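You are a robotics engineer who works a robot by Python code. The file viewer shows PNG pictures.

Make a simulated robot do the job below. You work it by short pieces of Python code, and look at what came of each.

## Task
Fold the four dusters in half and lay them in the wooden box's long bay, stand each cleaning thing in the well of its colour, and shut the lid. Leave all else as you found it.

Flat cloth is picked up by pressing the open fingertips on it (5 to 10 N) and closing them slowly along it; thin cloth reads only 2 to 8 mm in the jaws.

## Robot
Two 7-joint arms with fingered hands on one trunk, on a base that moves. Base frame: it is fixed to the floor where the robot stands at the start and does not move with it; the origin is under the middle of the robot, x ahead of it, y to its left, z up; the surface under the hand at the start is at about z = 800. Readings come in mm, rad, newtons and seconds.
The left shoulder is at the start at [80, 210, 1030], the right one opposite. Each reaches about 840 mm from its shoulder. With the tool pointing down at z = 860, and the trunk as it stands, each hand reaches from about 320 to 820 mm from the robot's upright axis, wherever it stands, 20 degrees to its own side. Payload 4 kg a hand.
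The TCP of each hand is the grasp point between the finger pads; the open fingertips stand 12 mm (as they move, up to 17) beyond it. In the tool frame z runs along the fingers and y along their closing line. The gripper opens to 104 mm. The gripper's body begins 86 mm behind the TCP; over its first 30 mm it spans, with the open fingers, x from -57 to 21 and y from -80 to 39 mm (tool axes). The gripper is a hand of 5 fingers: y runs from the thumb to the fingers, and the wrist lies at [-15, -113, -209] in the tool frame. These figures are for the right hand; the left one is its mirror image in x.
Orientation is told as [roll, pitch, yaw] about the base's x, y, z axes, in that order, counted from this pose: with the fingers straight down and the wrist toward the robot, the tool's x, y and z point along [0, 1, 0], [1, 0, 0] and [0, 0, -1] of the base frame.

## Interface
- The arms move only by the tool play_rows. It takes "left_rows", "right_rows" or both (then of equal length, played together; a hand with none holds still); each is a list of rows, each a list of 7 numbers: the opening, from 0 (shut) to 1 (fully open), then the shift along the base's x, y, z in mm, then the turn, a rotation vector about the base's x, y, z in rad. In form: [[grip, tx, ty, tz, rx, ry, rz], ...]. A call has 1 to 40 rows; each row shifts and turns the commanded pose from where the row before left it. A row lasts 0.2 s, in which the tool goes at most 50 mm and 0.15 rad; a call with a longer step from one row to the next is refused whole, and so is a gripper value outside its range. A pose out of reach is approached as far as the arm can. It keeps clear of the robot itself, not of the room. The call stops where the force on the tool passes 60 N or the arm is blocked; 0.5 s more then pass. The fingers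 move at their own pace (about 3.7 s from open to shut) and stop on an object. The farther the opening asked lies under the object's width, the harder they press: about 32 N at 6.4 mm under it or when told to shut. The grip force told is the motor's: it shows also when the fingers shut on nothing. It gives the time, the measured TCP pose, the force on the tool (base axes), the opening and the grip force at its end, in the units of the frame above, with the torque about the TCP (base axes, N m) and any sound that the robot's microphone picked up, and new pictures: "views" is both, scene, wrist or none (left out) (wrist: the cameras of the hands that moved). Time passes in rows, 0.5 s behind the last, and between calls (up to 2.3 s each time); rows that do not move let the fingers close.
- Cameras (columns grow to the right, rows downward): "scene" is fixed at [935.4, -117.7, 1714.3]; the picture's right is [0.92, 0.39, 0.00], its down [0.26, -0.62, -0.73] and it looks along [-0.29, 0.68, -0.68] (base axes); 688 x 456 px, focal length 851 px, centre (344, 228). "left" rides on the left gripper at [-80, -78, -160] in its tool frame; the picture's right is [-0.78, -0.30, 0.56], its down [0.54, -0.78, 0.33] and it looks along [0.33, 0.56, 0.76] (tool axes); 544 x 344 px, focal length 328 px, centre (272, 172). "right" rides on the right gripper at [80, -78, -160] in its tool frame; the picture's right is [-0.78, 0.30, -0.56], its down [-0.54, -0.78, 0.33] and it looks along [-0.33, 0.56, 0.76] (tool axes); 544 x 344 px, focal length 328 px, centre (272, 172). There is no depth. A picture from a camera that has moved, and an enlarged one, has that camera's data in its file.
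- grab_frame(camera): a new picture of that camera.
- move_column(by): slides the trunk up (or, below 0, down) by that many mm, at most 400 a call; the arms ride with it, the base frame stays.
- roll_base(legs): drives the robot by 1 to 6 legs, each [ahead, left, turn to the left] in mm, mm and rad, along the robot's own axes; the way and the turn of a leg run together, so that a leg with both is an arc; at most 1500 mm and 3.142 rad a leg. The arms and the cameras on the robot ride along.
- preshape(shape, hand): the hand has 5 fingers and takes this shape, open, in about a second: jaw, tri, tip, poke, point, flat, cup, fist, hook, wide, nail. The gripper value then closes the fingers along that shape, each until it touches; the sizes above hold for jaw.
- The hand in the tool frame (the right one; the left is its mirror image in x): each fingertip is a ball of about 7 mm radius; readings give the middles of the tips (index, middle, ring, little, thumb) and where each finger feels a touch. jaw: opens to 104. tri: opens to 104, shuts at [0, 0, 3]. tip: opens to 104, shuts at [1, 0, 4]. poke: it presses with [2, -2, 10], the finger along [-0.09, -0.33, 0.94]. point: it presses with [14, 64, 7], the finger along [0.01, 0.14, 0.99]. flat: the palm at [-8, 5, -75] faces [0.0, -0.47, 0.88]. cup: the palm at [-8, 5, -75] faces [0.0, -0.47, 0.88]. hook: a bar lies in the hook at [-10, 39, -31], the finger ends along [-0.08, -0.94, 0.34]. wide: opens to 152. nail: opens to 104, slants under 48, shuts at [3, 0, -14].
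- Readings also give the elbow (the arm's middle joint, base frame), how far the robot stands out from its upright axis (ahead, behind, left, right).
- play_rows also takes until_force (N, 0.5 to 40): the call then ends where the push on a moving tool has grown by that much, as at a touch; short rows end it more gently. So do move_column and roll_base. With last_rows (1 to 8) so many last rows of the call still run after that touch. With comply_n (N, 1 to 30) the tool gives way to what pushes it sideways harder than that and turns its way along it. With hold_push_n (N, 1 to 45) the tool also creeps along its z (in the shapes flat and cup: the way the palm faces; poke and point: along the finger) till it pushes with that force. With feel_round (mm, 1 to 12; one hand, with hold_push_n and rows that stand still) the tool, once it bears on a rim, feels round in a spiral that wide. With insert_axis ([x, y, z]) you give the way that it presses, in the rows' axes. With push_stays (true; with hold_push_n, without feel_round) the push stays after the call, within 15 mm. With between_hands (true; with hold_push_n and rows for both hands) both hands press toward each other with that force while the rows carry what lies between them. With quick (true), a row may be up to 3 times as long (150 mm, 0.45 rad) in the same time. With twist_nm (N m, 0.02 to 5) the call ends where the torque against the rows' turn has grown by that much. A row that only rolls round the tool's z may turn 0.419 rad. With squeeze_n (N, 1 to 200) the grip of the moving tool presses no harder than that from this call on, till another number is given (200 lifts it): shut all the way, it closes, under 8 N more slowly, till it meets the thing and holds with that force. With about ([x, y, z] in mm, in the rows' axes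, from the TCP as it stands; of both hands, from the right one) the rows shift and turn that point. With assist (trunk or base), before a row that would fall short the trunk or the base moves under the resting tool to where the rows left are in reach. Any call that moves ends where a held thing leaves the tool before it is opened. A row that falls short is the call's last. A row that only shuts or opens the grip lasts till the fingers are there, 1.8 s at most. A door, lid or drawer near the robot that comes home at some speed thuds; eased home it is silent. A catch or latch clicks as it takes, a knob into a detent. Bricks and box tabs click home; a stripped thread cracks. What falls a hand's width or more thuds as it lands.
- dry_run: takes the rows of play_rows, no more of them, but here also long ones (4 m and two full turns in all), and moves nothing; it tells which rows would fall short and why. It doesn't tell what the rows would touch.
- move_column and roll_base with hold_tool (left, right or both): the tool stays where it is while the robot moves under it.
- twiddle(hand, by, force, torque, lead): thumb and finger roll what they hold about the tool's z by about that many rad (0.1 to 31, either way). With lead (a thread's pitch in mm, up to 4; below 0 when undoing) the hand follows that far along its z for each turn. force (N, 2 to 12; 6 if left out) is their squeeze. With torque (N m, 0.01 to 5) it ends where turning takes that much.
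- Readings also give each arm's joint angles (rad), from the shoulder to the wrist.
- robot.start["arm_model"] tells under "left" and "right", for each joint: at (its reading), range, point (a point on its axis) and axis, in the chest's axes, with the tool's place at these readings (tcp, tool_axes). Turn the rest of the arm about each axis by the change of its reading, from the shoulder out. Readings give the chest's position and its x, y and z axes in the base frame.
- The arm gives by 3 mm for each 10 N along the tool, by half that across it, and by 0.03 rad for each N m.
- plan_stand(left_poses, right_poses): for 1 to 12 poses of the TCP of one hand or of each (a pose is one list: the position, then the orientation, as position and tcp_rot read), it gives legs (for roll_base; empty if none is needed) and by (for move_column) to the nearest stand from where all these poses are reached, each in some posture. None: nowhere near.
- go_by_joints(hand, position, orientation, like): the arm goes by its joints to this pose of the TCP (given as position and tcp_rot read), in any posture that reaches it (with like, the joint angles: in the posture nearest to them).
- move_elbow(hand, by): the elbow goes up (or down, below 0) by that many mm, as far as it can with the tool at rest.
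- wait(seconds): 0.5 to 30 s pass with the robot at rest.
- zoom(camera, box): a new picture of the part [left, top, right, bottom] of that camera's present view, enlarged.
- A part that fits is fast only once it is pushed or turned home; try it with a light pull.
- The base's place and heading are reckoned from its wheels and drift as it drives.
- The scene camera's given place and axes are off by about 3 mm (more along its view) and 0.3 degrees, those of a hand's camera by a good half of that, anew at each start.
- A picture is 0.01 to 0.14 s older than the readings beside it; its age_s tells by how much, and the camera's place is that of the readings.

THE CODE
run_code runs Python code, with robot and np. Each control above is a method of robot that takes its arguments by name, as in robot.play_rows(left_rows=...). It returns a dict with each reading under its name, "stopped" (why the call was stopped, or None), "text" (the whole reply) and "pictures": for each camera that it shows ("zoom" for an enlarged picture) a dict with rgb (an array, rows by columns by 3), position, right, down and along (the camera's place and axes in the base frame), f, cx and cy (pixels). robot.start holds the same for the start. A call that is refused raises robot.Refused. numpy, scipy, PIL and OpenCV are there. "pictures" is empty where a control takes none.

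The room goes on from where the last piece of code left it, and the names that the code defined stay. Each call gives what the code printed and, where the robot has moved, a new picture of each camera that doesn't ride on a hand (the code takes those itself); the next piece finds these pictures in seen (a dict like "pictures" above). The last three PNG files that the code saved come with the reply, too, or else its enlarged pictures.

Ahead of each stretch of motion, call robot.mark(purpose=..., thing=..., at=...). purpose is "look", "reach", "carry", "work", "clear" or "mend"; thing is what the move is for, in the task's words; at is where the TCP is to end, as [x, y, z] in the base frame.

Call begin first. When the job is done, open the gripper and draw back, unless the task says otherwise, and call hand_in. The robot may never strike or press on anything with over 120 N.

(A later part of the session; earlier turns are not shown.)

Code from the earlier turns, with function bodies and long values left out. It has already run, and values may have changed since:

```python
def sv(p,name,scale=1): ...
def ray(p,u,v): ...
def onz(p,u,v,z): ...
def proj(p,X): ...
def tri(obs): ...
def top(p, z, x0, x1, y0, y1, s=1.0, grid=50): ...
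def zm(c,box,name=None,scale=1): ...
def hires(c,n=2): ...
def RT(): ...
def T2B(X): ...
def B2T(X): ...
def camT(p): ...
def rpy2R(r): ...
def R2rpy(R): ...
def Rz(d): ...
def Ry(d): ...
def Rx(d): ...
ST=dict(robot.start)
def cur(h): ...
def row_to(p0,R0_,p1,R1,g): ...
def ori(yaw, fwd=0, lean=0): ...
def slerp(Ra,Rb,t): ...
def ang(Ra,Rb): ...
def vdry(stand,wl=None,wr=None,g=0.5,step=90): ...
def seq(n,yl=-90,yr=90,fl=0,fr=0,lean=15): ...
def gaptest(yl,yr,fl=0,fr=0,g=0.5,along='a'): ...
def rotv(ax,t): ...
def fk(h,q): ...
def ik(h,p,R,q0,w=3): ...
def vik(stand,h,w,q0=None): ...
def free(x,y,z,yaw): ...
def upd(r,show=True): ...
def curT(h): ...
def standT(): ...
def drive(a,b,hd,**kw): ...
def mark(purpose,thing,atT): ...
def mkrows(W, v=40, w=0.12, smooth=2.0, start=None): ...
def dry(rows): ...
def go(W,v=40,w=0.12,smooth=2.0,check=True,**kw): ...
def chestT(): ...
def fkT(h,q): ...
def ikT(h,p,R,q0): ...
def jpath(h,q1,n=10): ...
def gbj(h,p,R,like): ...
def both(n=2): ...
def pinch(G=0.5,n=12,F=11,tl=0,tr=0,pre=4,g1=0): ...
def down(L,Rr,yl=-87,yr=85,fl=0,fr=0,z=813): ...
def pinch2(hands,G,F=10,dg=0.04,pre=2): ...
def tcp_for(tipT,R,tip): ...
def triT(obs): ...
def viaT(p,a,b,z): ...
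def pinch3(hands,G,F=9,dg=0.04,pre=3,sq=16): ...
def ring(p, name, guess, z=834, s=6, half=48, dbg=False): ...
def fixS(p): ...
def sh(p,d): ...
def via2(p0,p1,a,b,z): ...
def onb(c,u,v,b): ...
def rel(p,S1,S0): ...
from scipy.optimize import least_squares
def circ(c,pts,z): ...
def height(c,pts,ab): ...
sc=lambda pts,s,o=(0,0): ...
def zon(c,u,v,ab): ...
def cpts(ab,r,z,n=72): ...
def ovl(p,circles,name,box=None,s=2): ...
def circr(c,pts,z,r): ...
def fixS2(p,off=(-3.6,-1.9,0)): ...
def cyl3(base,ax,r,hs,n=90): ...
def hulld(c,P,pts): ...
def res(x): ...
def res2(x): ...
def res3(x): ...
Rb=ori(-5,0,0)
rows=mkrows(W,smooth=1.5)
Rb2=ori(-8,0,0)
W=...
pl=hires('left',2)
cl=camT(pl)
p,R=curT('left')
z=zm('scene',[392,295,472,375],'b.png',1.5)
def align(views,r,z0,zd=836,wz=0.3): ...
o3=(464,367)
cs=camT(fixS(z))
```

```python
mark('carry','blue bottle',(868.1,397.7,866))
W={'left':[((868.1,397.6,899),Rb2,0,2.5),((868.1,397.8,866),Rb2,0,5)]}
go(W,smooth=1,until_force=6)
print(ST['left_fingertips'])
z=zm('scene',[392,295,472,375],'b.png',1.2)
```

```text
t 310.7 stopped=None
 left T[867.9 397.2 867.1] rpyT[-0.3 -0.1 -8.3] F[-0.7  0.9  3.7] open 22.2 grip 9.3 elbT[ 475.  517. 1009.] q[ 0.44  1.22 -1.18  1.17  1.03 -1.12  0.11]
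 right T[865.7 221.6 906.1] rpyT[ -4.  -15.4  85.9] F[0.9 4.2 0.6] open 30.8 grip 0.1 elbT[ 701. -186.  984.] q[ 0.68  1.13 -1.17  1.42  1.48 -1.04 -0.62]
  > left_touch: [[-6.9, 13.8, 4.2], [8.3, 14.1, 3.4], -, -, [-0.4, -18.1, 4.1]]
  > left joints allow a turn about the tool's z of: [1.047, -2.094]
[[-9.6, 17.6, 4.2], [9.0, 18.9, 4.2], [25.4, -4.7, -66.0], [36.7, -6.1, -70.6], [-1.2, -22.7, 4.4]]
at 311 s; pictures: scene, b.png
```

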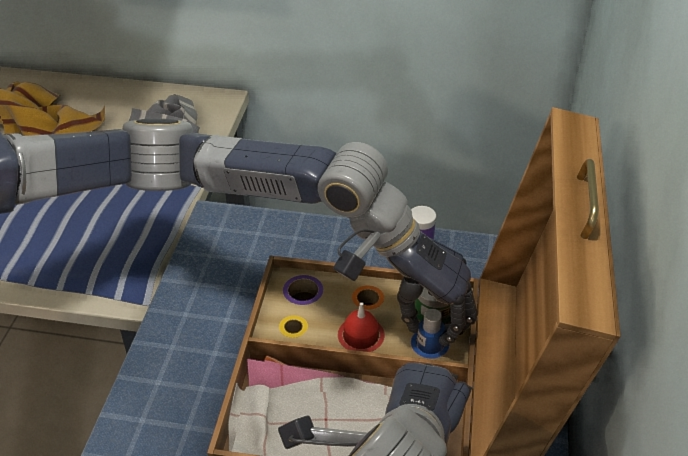

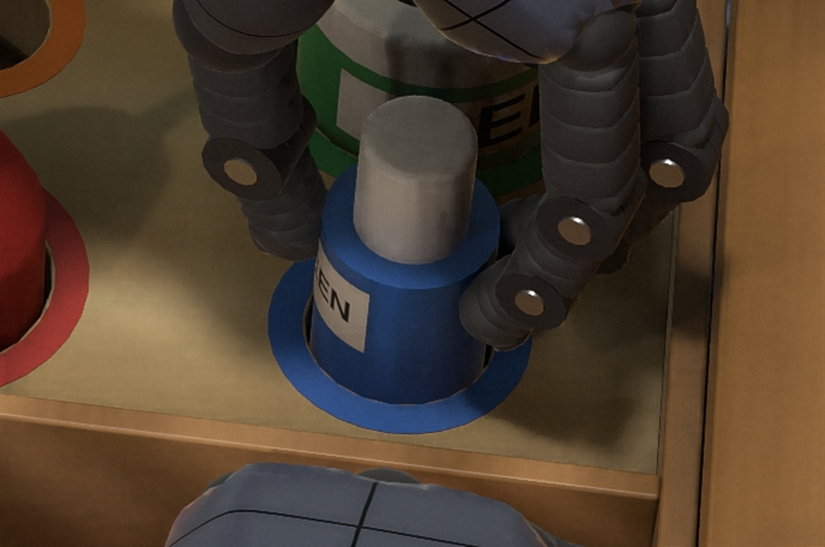

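```python
mark('clear','blue bottle',(862,400,920))
W={'left':[((867.9,397.4,867.3),Rb2,0.43,0.04),((867.5,397.6,885),Rb2,0.45,8),((866,398,915),Rb2,0.48,18)]}
go(W,smooth=1)
mark('reach','purple tube',(833,603.5,860))
Rp=ori(5,0,0)
W={'left':[((845,430,932),ori(-5,0,0),0.6,22),((833,585,935),Rp,0.6,32),((833,603.5,912),Rp,0.6,15)]}
go(W,smooth=2.5)
pl=hires('left',2);cl=camT(pl);print(ST['left_fingertips'])
print(ovl(pl,[((833,603.5),19.7,802),((833,603.5),19.7,877)],'a.png',s=4))
sv(pl,'b.png')
```

```text
t 314.3 stopped=None
 left T[865.5 397.3 913.3] rpyT[ 0.1  0.2 -7.8] F[-0.3 -0.2 -0.7] open 49.7 grip 0.0 elbT[ 482.  522. 1034.] q[ 0.43  1.31 -1.15  1.2   1.07 -1.21  0.14]
 right T[865.9 221.8 905.9] rpyT[ -4.  -15.4  85.9] F[0.4 2.8 0.8] open 30.8 grip 0.1 elbT[ 700. -186.  984.] q[ 0.68  1.13 -1.17  1.42  1.48 -1.04 -0.62]
  > left joints allow a turn about the tool's z of: [1.222, -2.094]
t 317.5 stopped=None
 left T[833.2 604.4 912.2] rpyT[ 0.  -0.1  4.8] F[-1.9 -0.5  1.1] open 59.8 grip 0.0 elbT[ 430.  559. 1040.] q[ 0.65  1.34 -1.05  0.92  1.16 -1.18 -0.16]
 right T[865.8 222.2 905.9] rpyT[ -4.  -15.4  85.9] F[0.5 2.6 0.8] open 30.8 grip 0.0 elbT[ 701. -186.  984.] q[ 0.68  1.13 -1.17  1.42  1.48 -1.04 -0.62]
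  > left joints allow a turn about the tool's z of: [0.698, -1.92]
[[-6.7, 38.2, 4.1], [8.2, 39.5, 3.6], [25.3, -7.1, -55.8], [35.9, -7.3, -61.7], [0.9, -39.1, 2.8]]
(526, 387, 4)
at 318 s; pictures: scene, a.png, b.png
```

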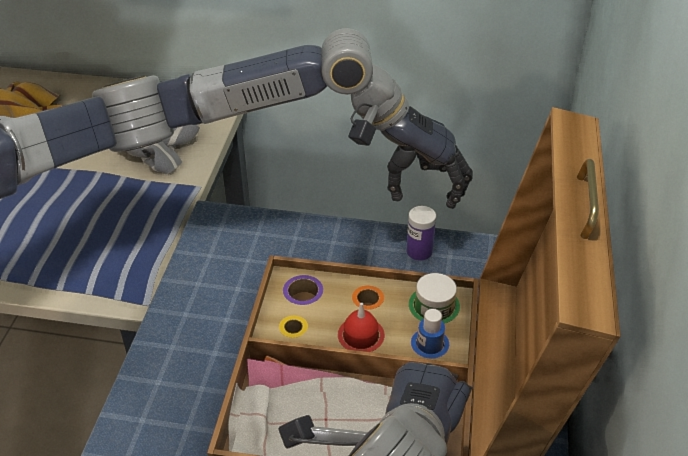

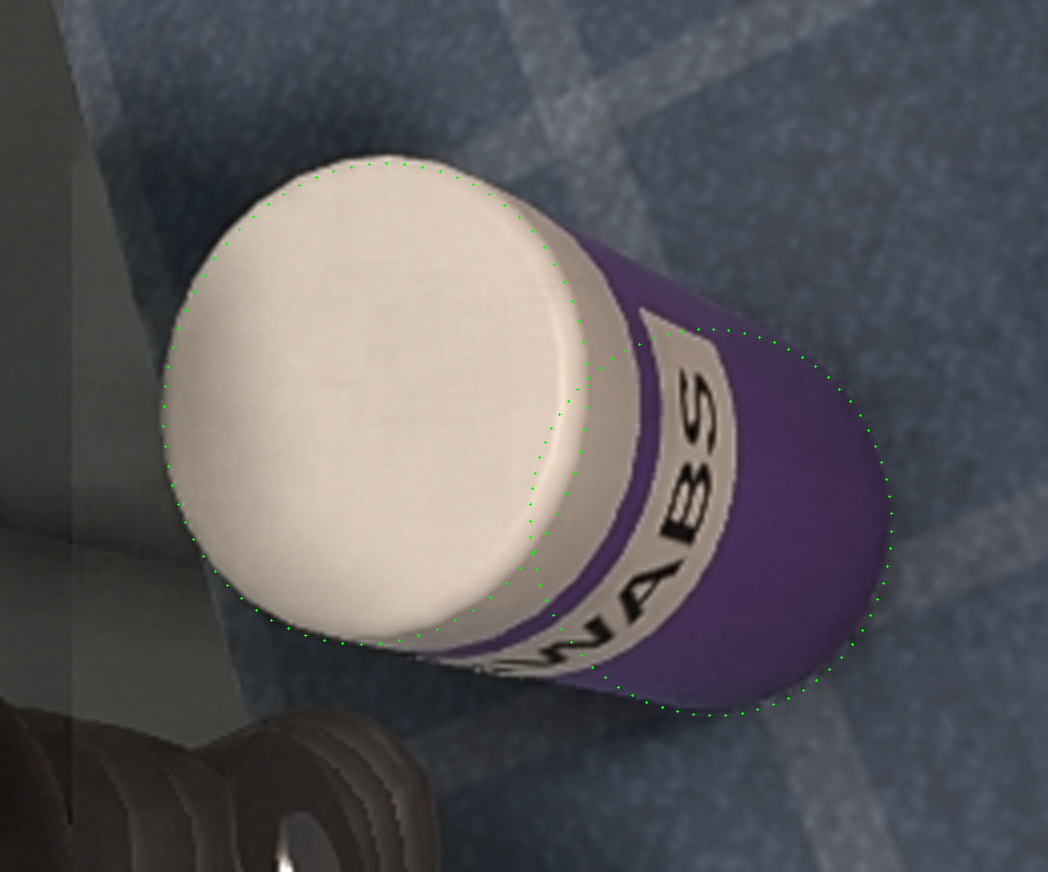

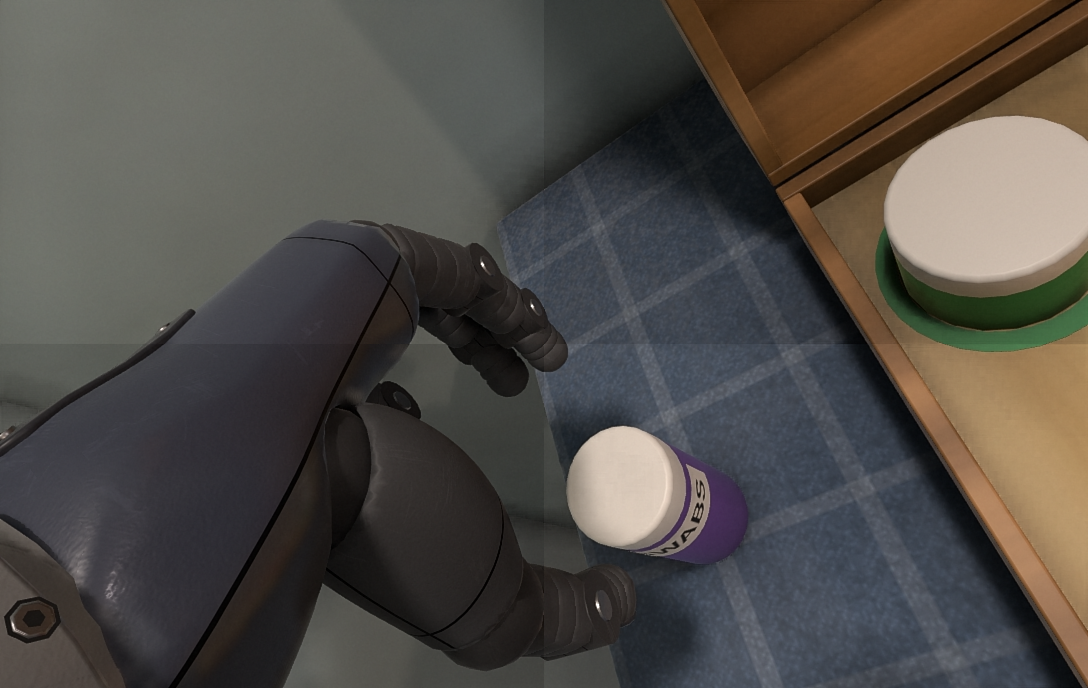

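```python
mark('reach','purple tube',(833.6,603.5,860))
W={'left':[((833.6,603.6,885),Rp,0.54,14),((833.6,603.6,860),Rp,0.52,10)]}
rows=mkrows(W,smooth=1.5);print(dry(rows));rows['left_rows']+=[[0,0,0,0,0,0,0]]*2
upd(robot.play_rows(**rows,squeeze_n=9));print(ST['left_fingertips'])
pl=hires('left',2);p,R=curT('left');zg=p[2]
print(ovl(pl,[((833.6,603.5),19.7,802),((833.6,603.5),19.7,877)],'c.png',s=3))
assert 22<ST['left_opening']<40 and ST['left_grip_force']>5
mark('carry','purple tube',(684,464.3,866))
W={'left':[((833.5,603,888),Rp,0,14),((815,590,935),Rp,0,25),((700,478,935),Rp,0,32),((684,464.3,922),Rp,0,15),((684,464.3,903),Rp,0,9)]}
go(W,smooth=2.5)
pl=hires('left',2);cl=camT(pl);p,R=curT('left');print(ST['left_fingertips'])
print(ovl(pl,[(p,19.7,p[2]-(zg-802)),(p,19.7,p[2]+877-zg),((684,464.3),28.1,836)],'a.png',s=4))
z=zm('scene',[263,240,343,320],'b.png',1.5)
```

```text
every row is in reach
t 320.8 stopped=None
 left T[833.2 603.4 860.4] rpyT[ 0.  -0.1  4.8] F[-0.7  0.3  0.6] open 34.1 grip 7.3 elbT[ 425.  553. 1016.] q[ 0.66  1.25 -1.1   0.91  1.13 -1.08 -0.18]
 right T[865.8 222.2 905.9] rpyT[ -4.  -15.4  85.9] F[0.4 2.7 1. ] open 30.8 grip 0.1 elbT[ 700. -186.  984.] q[ 0.68  1.13 -1.17  1.42  1.48 -1.04 -0.62]
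  > left_mean force: [-0.71, 0.11, 0.61]
  > left_touch: [[-7.1, 18.3, 3.9], [7.4, 19.4, 4.0], -, -, [-1.3, -19.9, 2.9]]
  > right_mean force: [-0.17, 2.62, 0.78]
  > left joints allow a turn about the tool's z of: [0.698, -1.745]
[[-9.7, 22.3, 4.7], [9.6, 23.2, 3.7], [25.2, -7.7, -61.2], [36.0, -6.8, -66.4], [-0.1, -25.9, 3.3]]
(428, 344, 3)
t 324.4 stopped=None
 left T[683.9 464.2 903. ] rpyT[0.1 0.2 5.3] F[ 1.   0.8 -0.5] open 32.3 grip 8.6 elbT[318. 568. 980.] q[ 1.04  1.11 -1.23  1.89  0.96 -1.41  0.37]
 right T[865.7 222.2 906. ] rpyT[ -4.  -15.4  85.9] F[-1.   2.6 -1.2] open 30.8 grip 0.0 elbT[ 701. -186.  984.] q[ 0.68  1.13 -1.17  1.42  1.48 -1.04 -0.62]
  > left_touch: [[-7.4, 19.5, 4.2], [6.8, 18.5, 3.6], -, -, [-0.9, -19.8, 2.5]]
  > left joints allow a turn about the tool's z of: [3.142, -2.618]
[[-9.7, 22.3, 4.7], [9.6, 23.2, 3.7], [24.7, -3.9, -64.9], [37.1, -5.1, -71.4], [-1.2, -25.0, 2.4]]
(429, 345, 4)
at 324 s; pictures: scene, c.png, a.png, b.png
```

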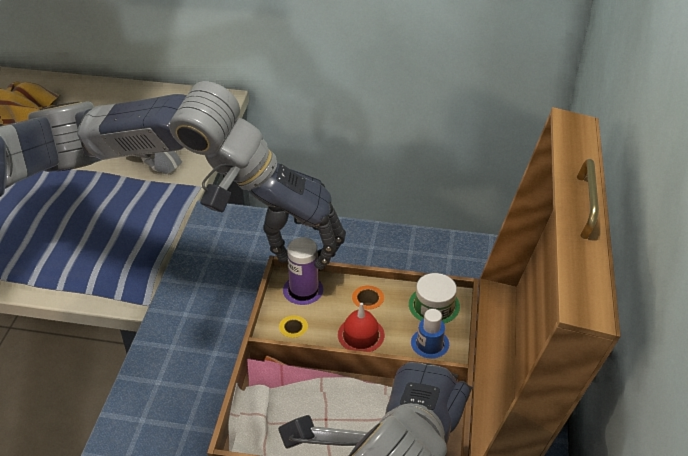

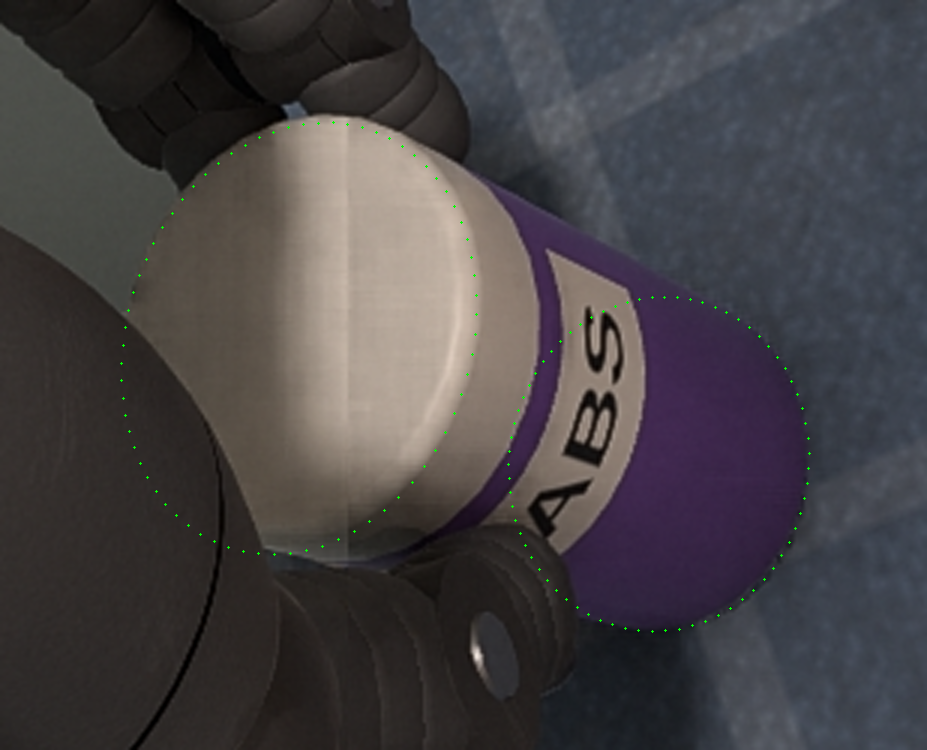

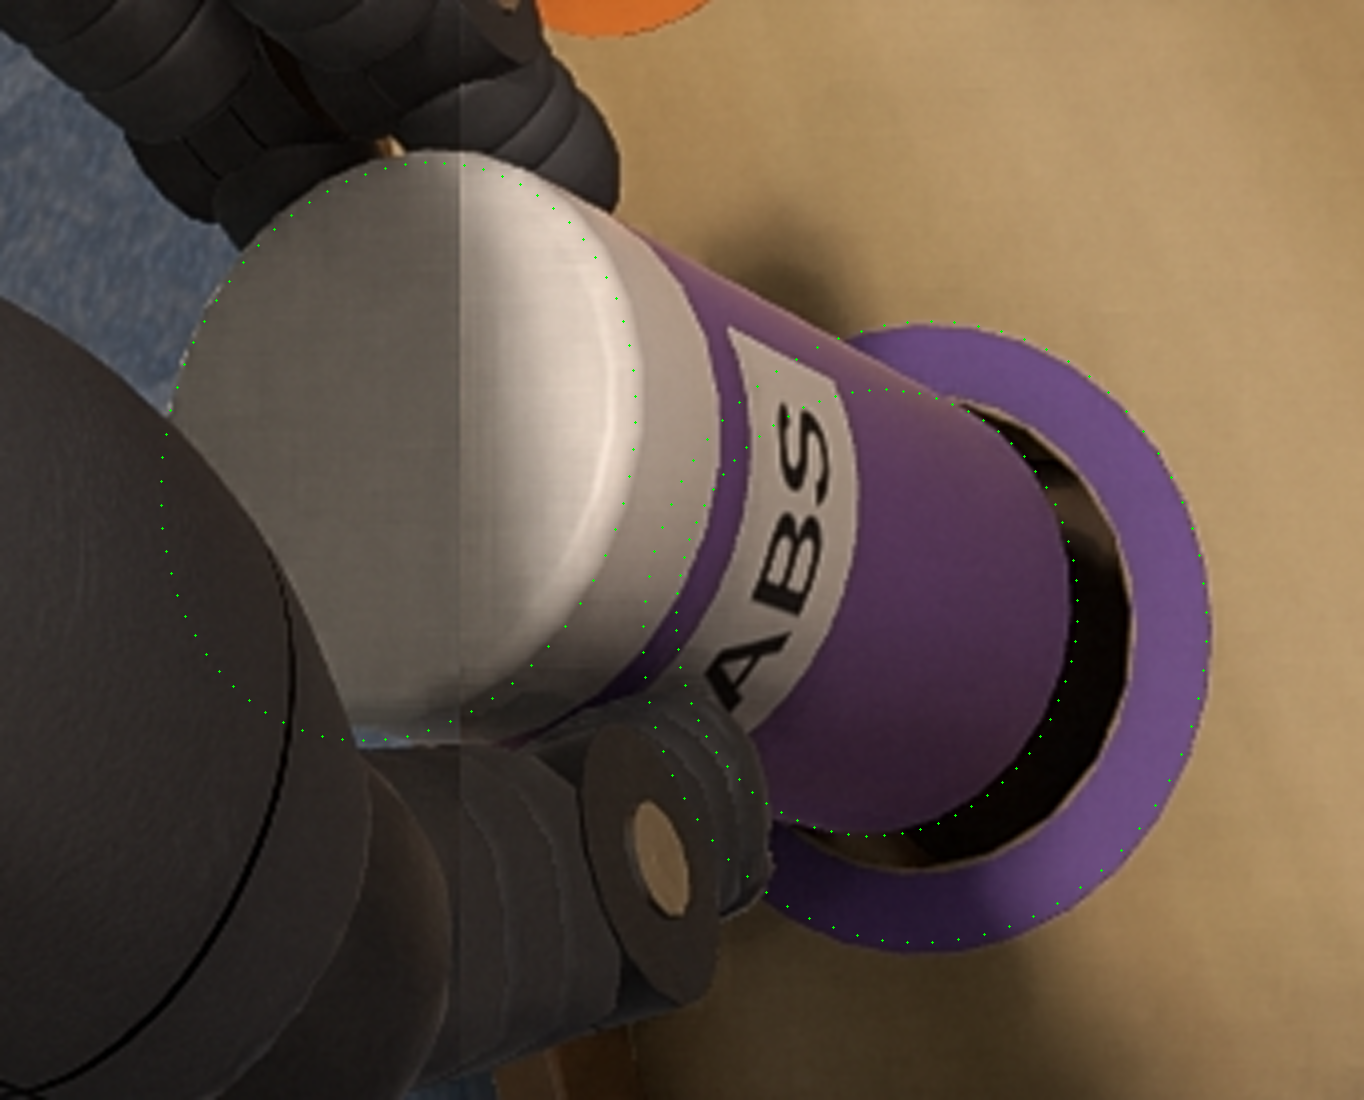

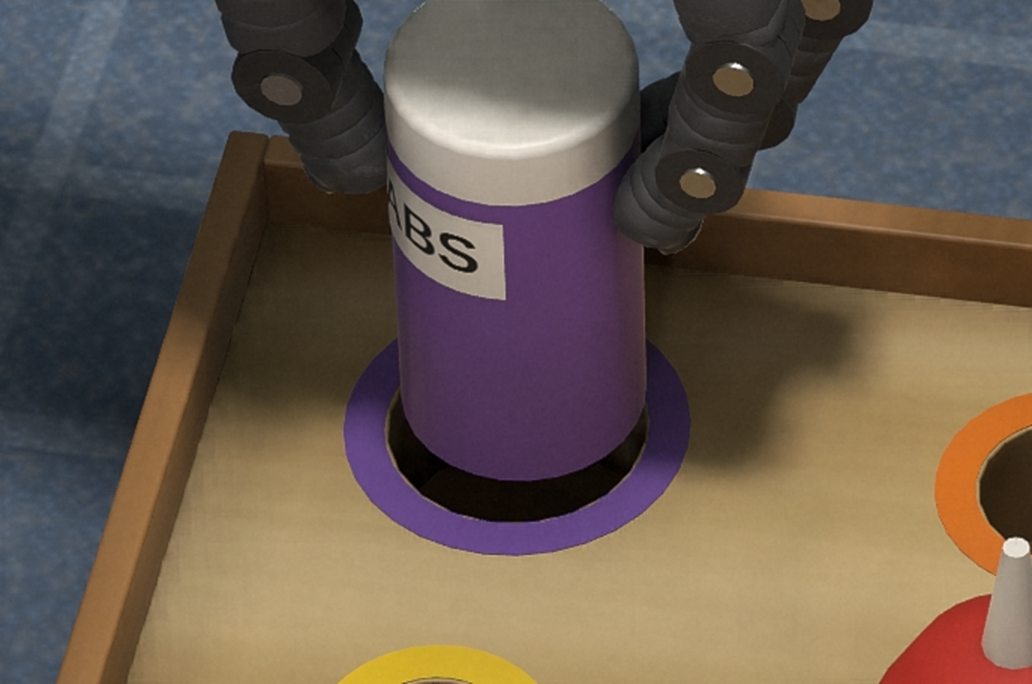

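```python
o3=(429,345);cs=camT(fixS(z))
x=align([(cl,sc([(850,341),(930,324),(1040,348),(1130,415),(1190,515),(1211,630),(1190,750),(1135,848),(1050,920),(930,953),(840,938),(770,900)],4,o3),sc([(970,412),(1025,460),(1060,530),(1071,600),(1058,680),(1020,750),(955,808),(870,833)],4,o3)),
 (cs,sc([(397,342),(360,378),(344,430),(370,495),(430,538),(515,555),(600,538),(660,497),(690,425),(675,370)],1.5),sc([(402,405),(415,437),(460,468),(525,480),(585,468),(625,440),(645,402)],1.5))],19.7,p[2]-(zg-802))
assert np.abs(x[:2]).max()<3
tgt=p[:2]-x[:2]
mark('carry','purple tube',(*tgt,867))
W={'left':[((*tgt,900),Rp,0,2.5),((*tgt,867.5),Rp,0,5)]}
go(W,smooth=1,until_force=6)
z=zm('scene',[263,240,343,320],'b.png',1.2)
```

```text
rings [array([683.4, 464.2,  28.2]), array([688. , 463.6,  28.2])] bases [array([684.5, 464.8,  19.8]), array([689.2, 464. ,  20.1])] offsets [array([1.1, 0.4]), array([ 1.2, -0.1])]
offset,z [  1.17   0.52 844.01] res 0.43
t 326.8 stopped=None
 left T[682.8 463.4 868.3] rpyT[ 0.1 -0.3  4.8] F[-0.9  0.3  1.8] open 32.6 grip 9.4 elbT[304. 557. 960.] q[ 1.09  1.03 -1.32  1.89  0.88 -1.33  0.33]
 right T[865.7 222.  906. ] rpyT[ -4.1 -15.4  85.9] F[-1.   2.5 -1.4] open 30.8 grip 0.0 elbT[ 701. -186.  984.] q[ 0.68  1.13 -1.17  1.42  1.48 -1.04 -0.62]
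  > left_touch: [[-7.3, 18.8, 4.6], [6.7, 17.8, 4.3], -, -, [-1.9, -19.8, 3.1]]
  > left joints allow a turn about the tool's z of: [3.142, -2.618]
at 327 s; pictures: scene, b.png
```

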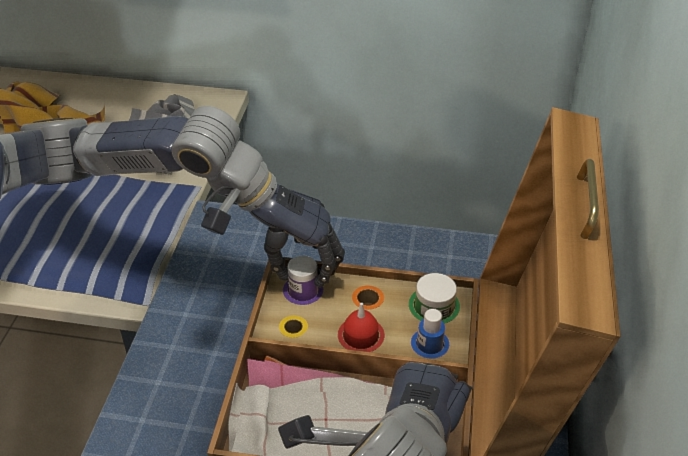

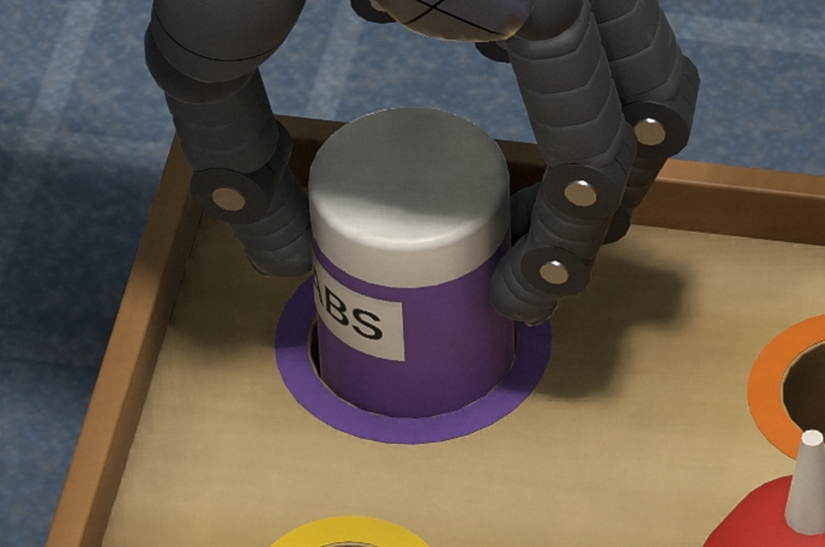

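```python
mark('clear','purple tube',(660,540,1000))
p,R=curT('left')
W={'left':[(p+[0,0,.3],Rp,0.48,0.05),(p+[0,.3,17],Rp,0.5,8),(p+[0,1,48],Rp,0.5,18)]}
go(W,smooth=1)
mark('reach','orange tube',(991,154,872))
upd(robot.preshape(shape='tri',hand='right'),False)
Ro=ori(3,8,-10)
W={'right':[((855,150,945),ori(70,5,-12),0.42,28),((890,105,945),ori(35,8,-10),0.42,28),((965,132,932),Ro,0.42,22)],
   'left':[((670,500,965),ori(3,10,0),0.45),((655,550,1005),ori(0,20,0),0.45),((650,570,1020),ori(0,25,0),0.45)]}
rows=mkrows(W,smooth=3);print(len(rows['left_rows']),dry(rows))
vik((*standT(),90),'right',[(x[0],x[1]) for x in W['right']]+[((991,154,872),Ro),((776,465,878),Rz(42)@Ro)],ST['right_joint angles'])
```

```text
t 330.9 stopped=None
 left T[683.4 465.  914.6] rpyT[0.  0.2 5.1] F[-0.3 -0.7  0.8] open 51.0 grip 0.1 elbT[321. 569. 985.] q[ 1.03  1.13 -1.2   1.89  0.99 -1.44  0.37]
 right T[865.8 222.2 905.9] rpyT[ -4.  -15.4  85.9] F[-0.8  2.6 -1.3] open 30.8 grip 0.0 elbT[ 701. -186.  984.] q[ 0.68  1.13 -1.17  1.42  1.48 -1.04 -0.62]
  > left joints allow a turn about the tool's z of: [3.142, -2.618]
16 every row is in reach
  right [855 150 945] q [ 0.89  1.18 -1.17  1.66  1.37 -1.13 -0.23] err 0.0 elb [ 677. -239.  997.] wr [ 812.   -2. 1124.] ext 375
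  right [890 105 945] q [ 0.97  1.21 -1.25  1.81  0.91 -1.16  0.52] err 0.0 elb [ 668. -259. 1006.] wr [ 777.   -5. 1124.] ext 340
  right [965 132 932] q [ 0.67  1.32 -1.3   1.5   0.65 -1.31  1.15] err 0.0 elb [ 718. -192. 1039.] wr [ 824.   78. 1117.] ext 412
  right [991 154 872] q [ 0.55  1.13 -1.21  1.32  0.46 -1.21  1.07] err 0.0 elb [ 708. -155.  984.] wr [ 850.  100. 1057.] ext 449
  right [776 465 878] q [-0.18  1.15 -1.05  1.07  0.54 -1.07  0.79] err 0.0 elb [686.  40. 989.] wr [ 708.  331. 1063.] ext 497
at 332 s; pictures: scene
```

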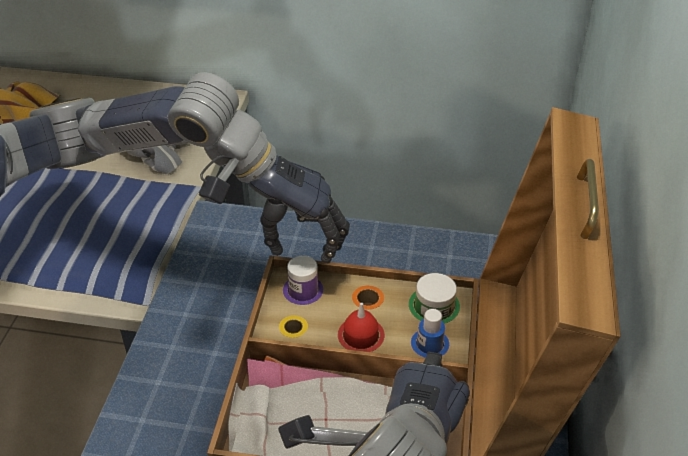

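```python
go(W,smooth=3)
pl,pr=both();print(ST['right_fingertips'])
```

```text
t 335.6 stopped=None
 left T[ 650.4  570.2 1019.8] rpyT[ -0.3 -24.8   0. ] F[-0.8 -1.6  1.5] open 46.9 grip 0.0 elbT[238. 550. 960.] q[ 1.36  1.05 -0.9   1.85  1.35 -1.23 -0.19]
 right T[964.9 132.  931.4] rpyT[ 9.5 -8.1  1.6] F[-0.6  1.7  0.5] open 43.6 grip 0.0 elbT[ 714. -179. 1005.] q[ 0.64  1.21 -1.16  1.52  0.56 -1.39  1.06]
  > left joints allow a turn about the tool's z of: [2.443, -2.269]
  > right joints allow a turn about the tool's z of: [2.094, -2.443]
[[9.2, 28.1, 4.4], [-9.3, 28.9, 4.3], [-23.8, -7.2, -55.1], [-35.7, -9.1, -61.6], [0.0, -30.0, 3.2]]
at 336 s; pictures: scene, a.png, b.png
```

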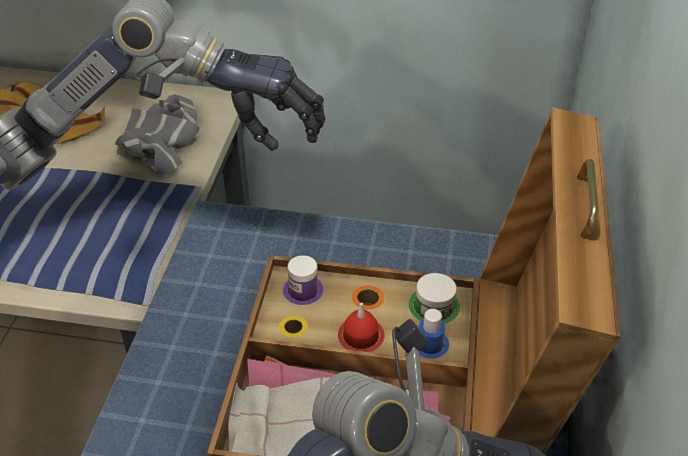

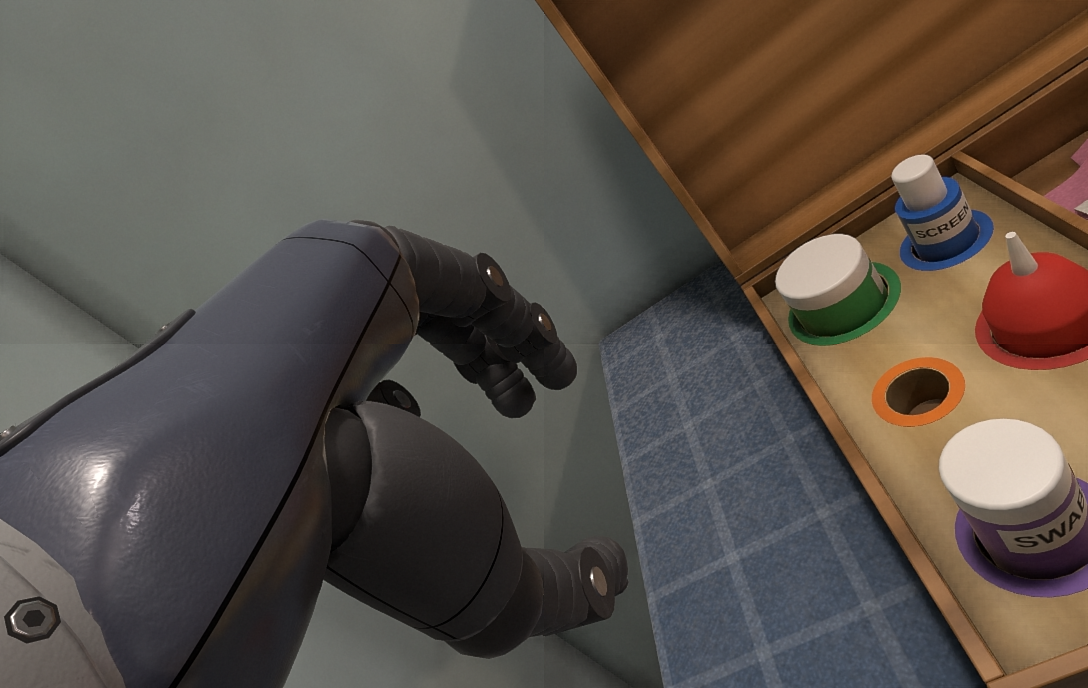

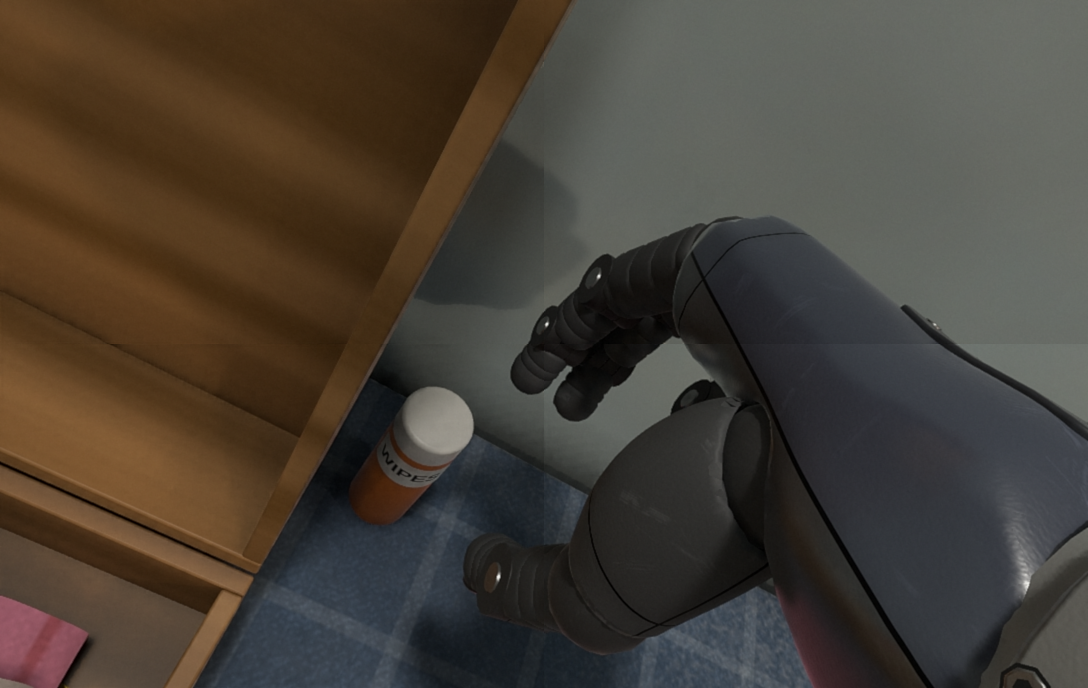

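```python
cr=camT(pr);print(cr['position'].round(1))
zo=zm('right',[160,180,260,275],'a.png',2.4)
print('table edge',onz(cr,372,380,800).round(1),onz(cr,590,493,800).round(1))
print('box corner',onz(cr,253,577,850).round(1),onz(cr,196,688,850).round(1))
for u,v in [(257,570),(400,315),(572,0)]:
    o_,d=ray(cr,u,v);n=np.array([1,0,-0.176]);t=((np.array([927,0,850])-o_)@n)/(d@n);print('lid outer edge',(o_+d*t).round(1))
print(ring(camT(pl),'orange',(776,465),z=836))
```

```text
[ 862.3  182.4 1089.7]
table edge [1050.1  186.   800. ] [1052.2   54.4  800. ]
box corner [928.7 186.2 850. ] [894.7 184.  850. ]
lid outer edge [928.6 186.1 859.1]
lid outer edge [950.  185.6 980.9]
lid outer edge [ 962.   185.8 1048.9]
[775.91 465.85  22.27   1.  ]
at 336 s; pictures: a.png
```

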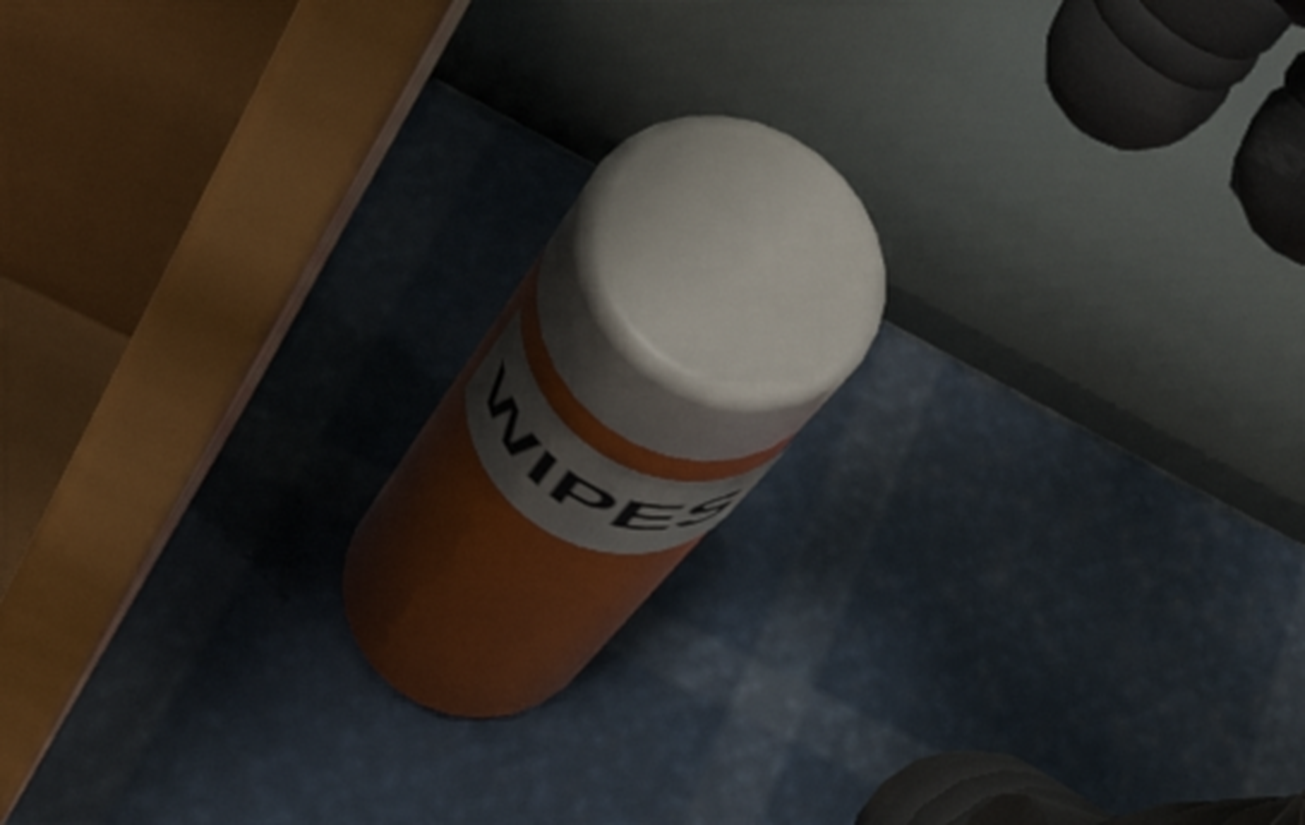

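```python
c=camT(zo)
bp=sc([(352,540),(343,585),(358,645),(410,697),(480,716),(545,700)],2.4)
b0=circ(c,bp,802);print(b0.round(1),circr(c,bp,802,13.6))
tp=sc([(590,180),(640,130),(715,114),(800,140),(865,210),(886,285),(865,355),(760,408),(670,385),(595,300),(576,235)],2.4)
print(height(c,tp,circr(c,bp,802,13.6)[0]))
for zt in(880,885,890): print(zt,circ(c,tp,zt).round(1))
```

```text
[996.1 156.8  13.9] (array([995.63669653, 156.88990854]), np.float64(0.26))
(np.float64(882.2), array([995.6, 156.8,  13.8]))
880 [997.  156.5  13.9]
885 [993.8 157.1  13.6]
890 [990.6 157.8  13.3]
at 336 s; pictures: none, as the robot has not moved
```

```python
mark('reach','orange tube',(995.3,156.4,868))
Ro=ori(0,4,-6)
W={'right':[((990,152,918),Ro,0.39,12),((995.3,156.4,900),Ro,0.39,9),((995.3,156.4,868),Ro,0.39,8)]}
go(W,smooth=1.5,until_force=8)
pr=hires('right',2);print(ST['right_fingertips'])
print(ovl(pr,[((995.7,156.8),13.7,802),((995.7,156.8),13.7,882)],'a.png',box=[330,230,760,640],s=2))
```

```text
t 339.5 stopped=None
 left T[ 650.5  570.1 1019.6] rpyT[ -0.3 -24.8   0. ] F[-0.9 -1.7  1.6] open 46.9 grip 0.1 elbT[238. 550. 960.] q[ 1.36  1.05 -0.9   1.85  1.35 -1.23 -0.19]
 right T[995.5 155.9 868.3] rpyT[ 6.2 -4.3 -0.6] F[-0.7  0.3  2.3] open 40.7 grip 0.1 elbT[ 721. -138. 1000.] q[ 0.49  1.18 -1.2   1.24  0.51 -1.3   1.07]
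  > right joints allow a turn about the tool's z of: [1.396, -1.92]
[[9.9, 26.8, 4.1], [-9.0, 27.5, 4.4], [-23.8, -7.2, -55.1], [-35.7, -9.1, -61.6], [0.4, -28.1, 2.9]]
(330, 230, 2)
at 340 s; pictures: scene, a.png
```

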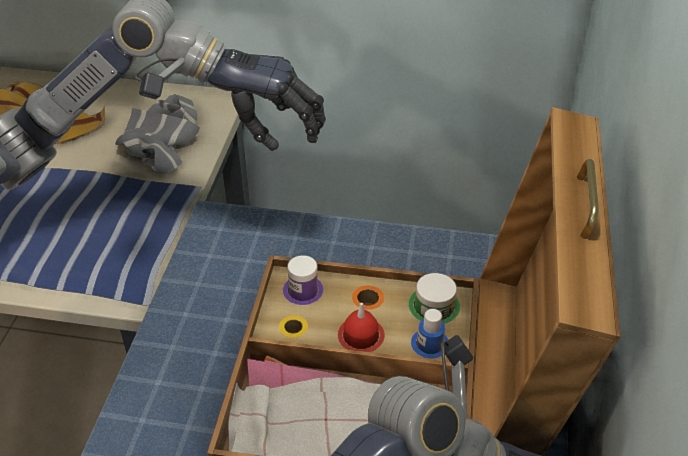

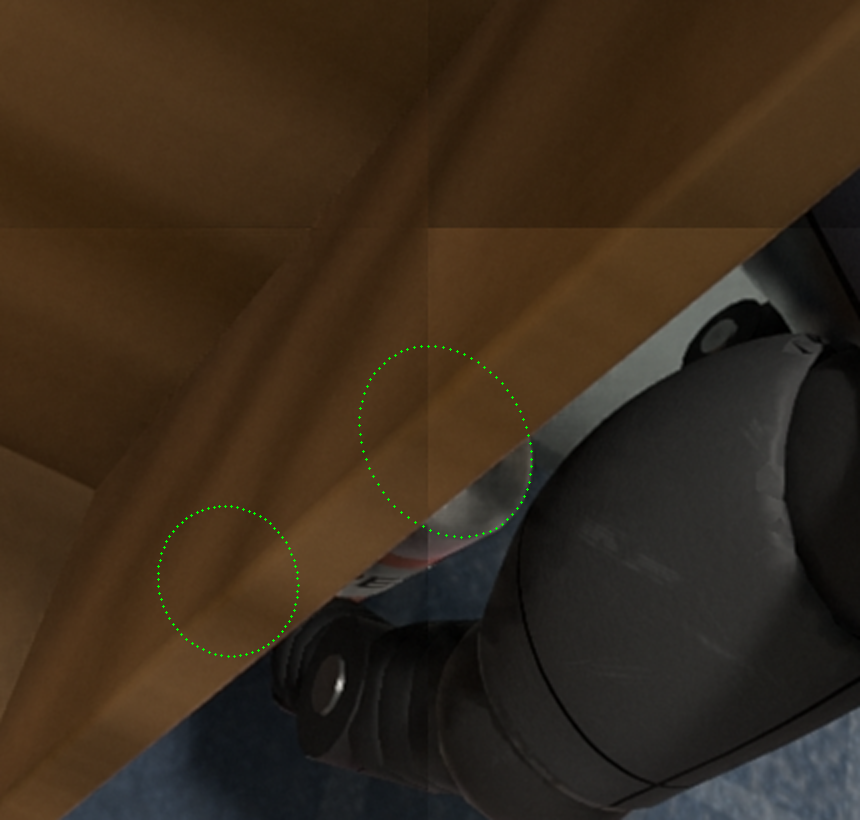

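```python
upd(robot.play_rows(right_rows=[[0,0,0,0,0,0,0]]*2,squeeze_n=9));print(ST['right_fingertips'])
p,R=curT('right');zg=p[2]
assert 10<ST['right_opening']<30 and ST['right_grip_force']>5
mark('carry','orange tube',(775.7,465.5,875))
Ro2=Rz(42)@Ro
W={'right':[((994,154,890),Ro,0,11),((965,145,915),Ro,0,20),((880,138,940),Rz(6)@Ro,0,28),((815,200,970),Rz(18)@Ro,0,32),((779,440,980),Ro2,0,36),((775.5,465,960),Ro2,0,20),((775.5,465,911),Ro2,0,11)]}
go(W,smooth=2.5)
pr=hires('right',2);cr=camT(pr);p,R=curT('right');print(ST['right_fingertips'])
print(ovl(pr,[(p,13.7,p[2]-(zg-802)),(p,13.7,p[2]+882-zg),((776,465.8),22.3,836)],'a.png',s=4))
z=zm('left',[415,150,505,230],'b.png',2)
```

```text
t 341.8 stopped=None
 left T[ 650.5  570.1 1019.6] rpyT[ -0.3 -24.8   0. ] F[-0.8 -1.7  1.6] open 46.9 grip 0.2 elbT[238. 550. 960.] q[ 1.36  1.05 -0.9   1.85  1.35 -1.23 -0.19]
 right T[995.5 156.2 868.5] rpyT[ 6.2 -4.3 -0.5] F[-0.5  1.1  0.8] open 21.1 grip 9.4 elbT[ 721. -138. 1000.] q[ 0.49  1.18 -1.2   1.24  0.51 -1.3   1.07]
  > left_mean force: [-0.45, -1.82, 1.58]
  > right_mean force: [-0.7, 0.5, 1.55]
  > right_touch: [[7.5, 11.1, 3.4], [-6.7, 12.7, 2.4], -, -, [-0.6, -13.3, 2.7]]
  > right joints allow a turn about the tool's z of: [1.396, -1.92]
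[[8.9, 15.1, 4.3], [-9.2, 18.2, 2.9], [-24.5, -6.2, -64.8], [-35.7, -7.0, -68.6], [0.0, -18.9, 3.7]]
t 347.3 stopped=None
 left T[ 649.9  570.9 1019.6] rpyT[ -0.3 -24.8   0. ] F[-1.3 -2.   2. ] open 46.9 grip 0.1 elbT[238. 550. 960.] q[ 1.36  1.05 -0.9   1.85  1.35 -1.23 -0.19]
 right T[774.9 465.  911.2] rpyT[ 6.1 -4.  41.6] F[-0.7  2.2 -0.9] open 21.6 grip 8.9 elbT[ 703.   56. 1047.] q[-0.21  1.35 -1.19  1.01  0.73 -1.19  0.86]
  > right_touch: [[7.0, 12.5, 3.3], [-6.6, 13.8, 3.4], -, -, [-0.6, -13.1, 2.8]]
  > right joints allow a turn about the tool's z of: [1.047, -1.396]
[[8.9, 15.1, 4.3], [-9.3, 17.4, 3.3], [-24.9, -3.5, -64.8], [-36.6, -4.7, -70.6], [0.7, -19.6, 2.0]]
(341, 367, 4)
at 347 s; pictures: scene, a.png, b.png
```

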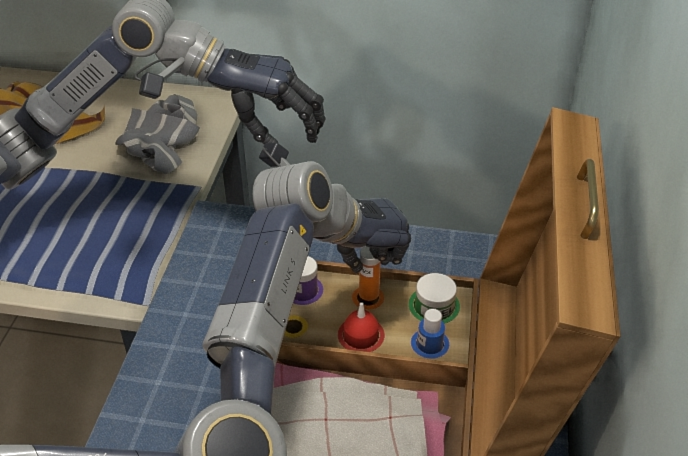

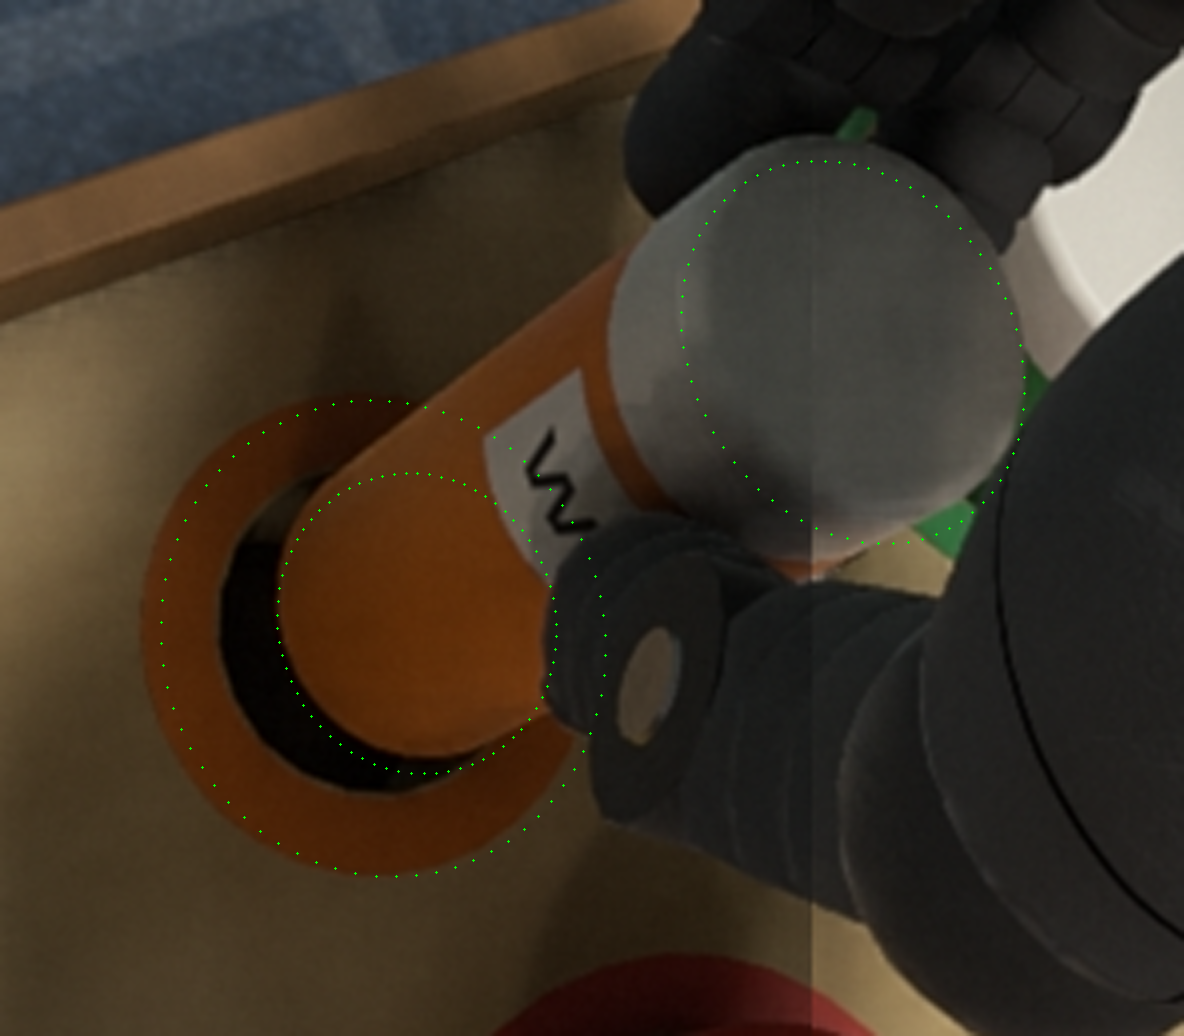

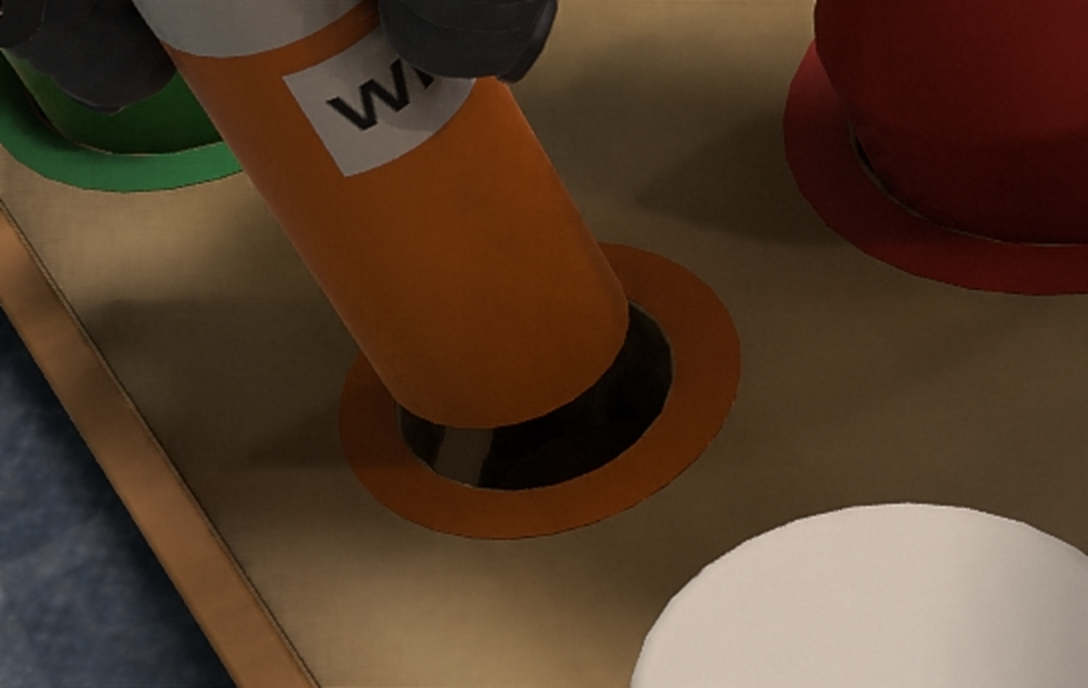

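```python
o3=(341,367);cz=camT(z)
zs=zm('scene',[338,262,398,322],'c.png',1.5)
V=[(cr,sc([(420,402),(350,395),(260,422),(185,495),(148,575),(142,640),(170,735),(240,825),(320,868),(400,877),(490,848),(560,785)],4,o3),sc([(320,490),(290,545),(280,600),(295,670),(345,730),(420,756),(480,746)],4,o3)),
   (cz,sc([(600,242),(670,258),(720,300),(741,365),(720,435),(660,490),(580,528),(500,539),(420,522),(360,480),(339,420),(358,358)],2),sc([(395,400),(430,421),(480,429),(540,419),(590,388),(620,350),(629,315)],2))]
x=align(V,13.7,p[2]-(zg-802))
```

```text
rings [array([775.1, 466.5,  22.7]), array([775.9, 465.7,  22.5])] bases [array([776. , 466.4,  13.9]), array([777.2, 465.7,  13.9])] offsets [array([ 0.6, -0.1]), array([1.1, 0.1])]
offset,z [  0.31   0.01 845.49] res 0.32
at 347 s; pictures: c.png
```

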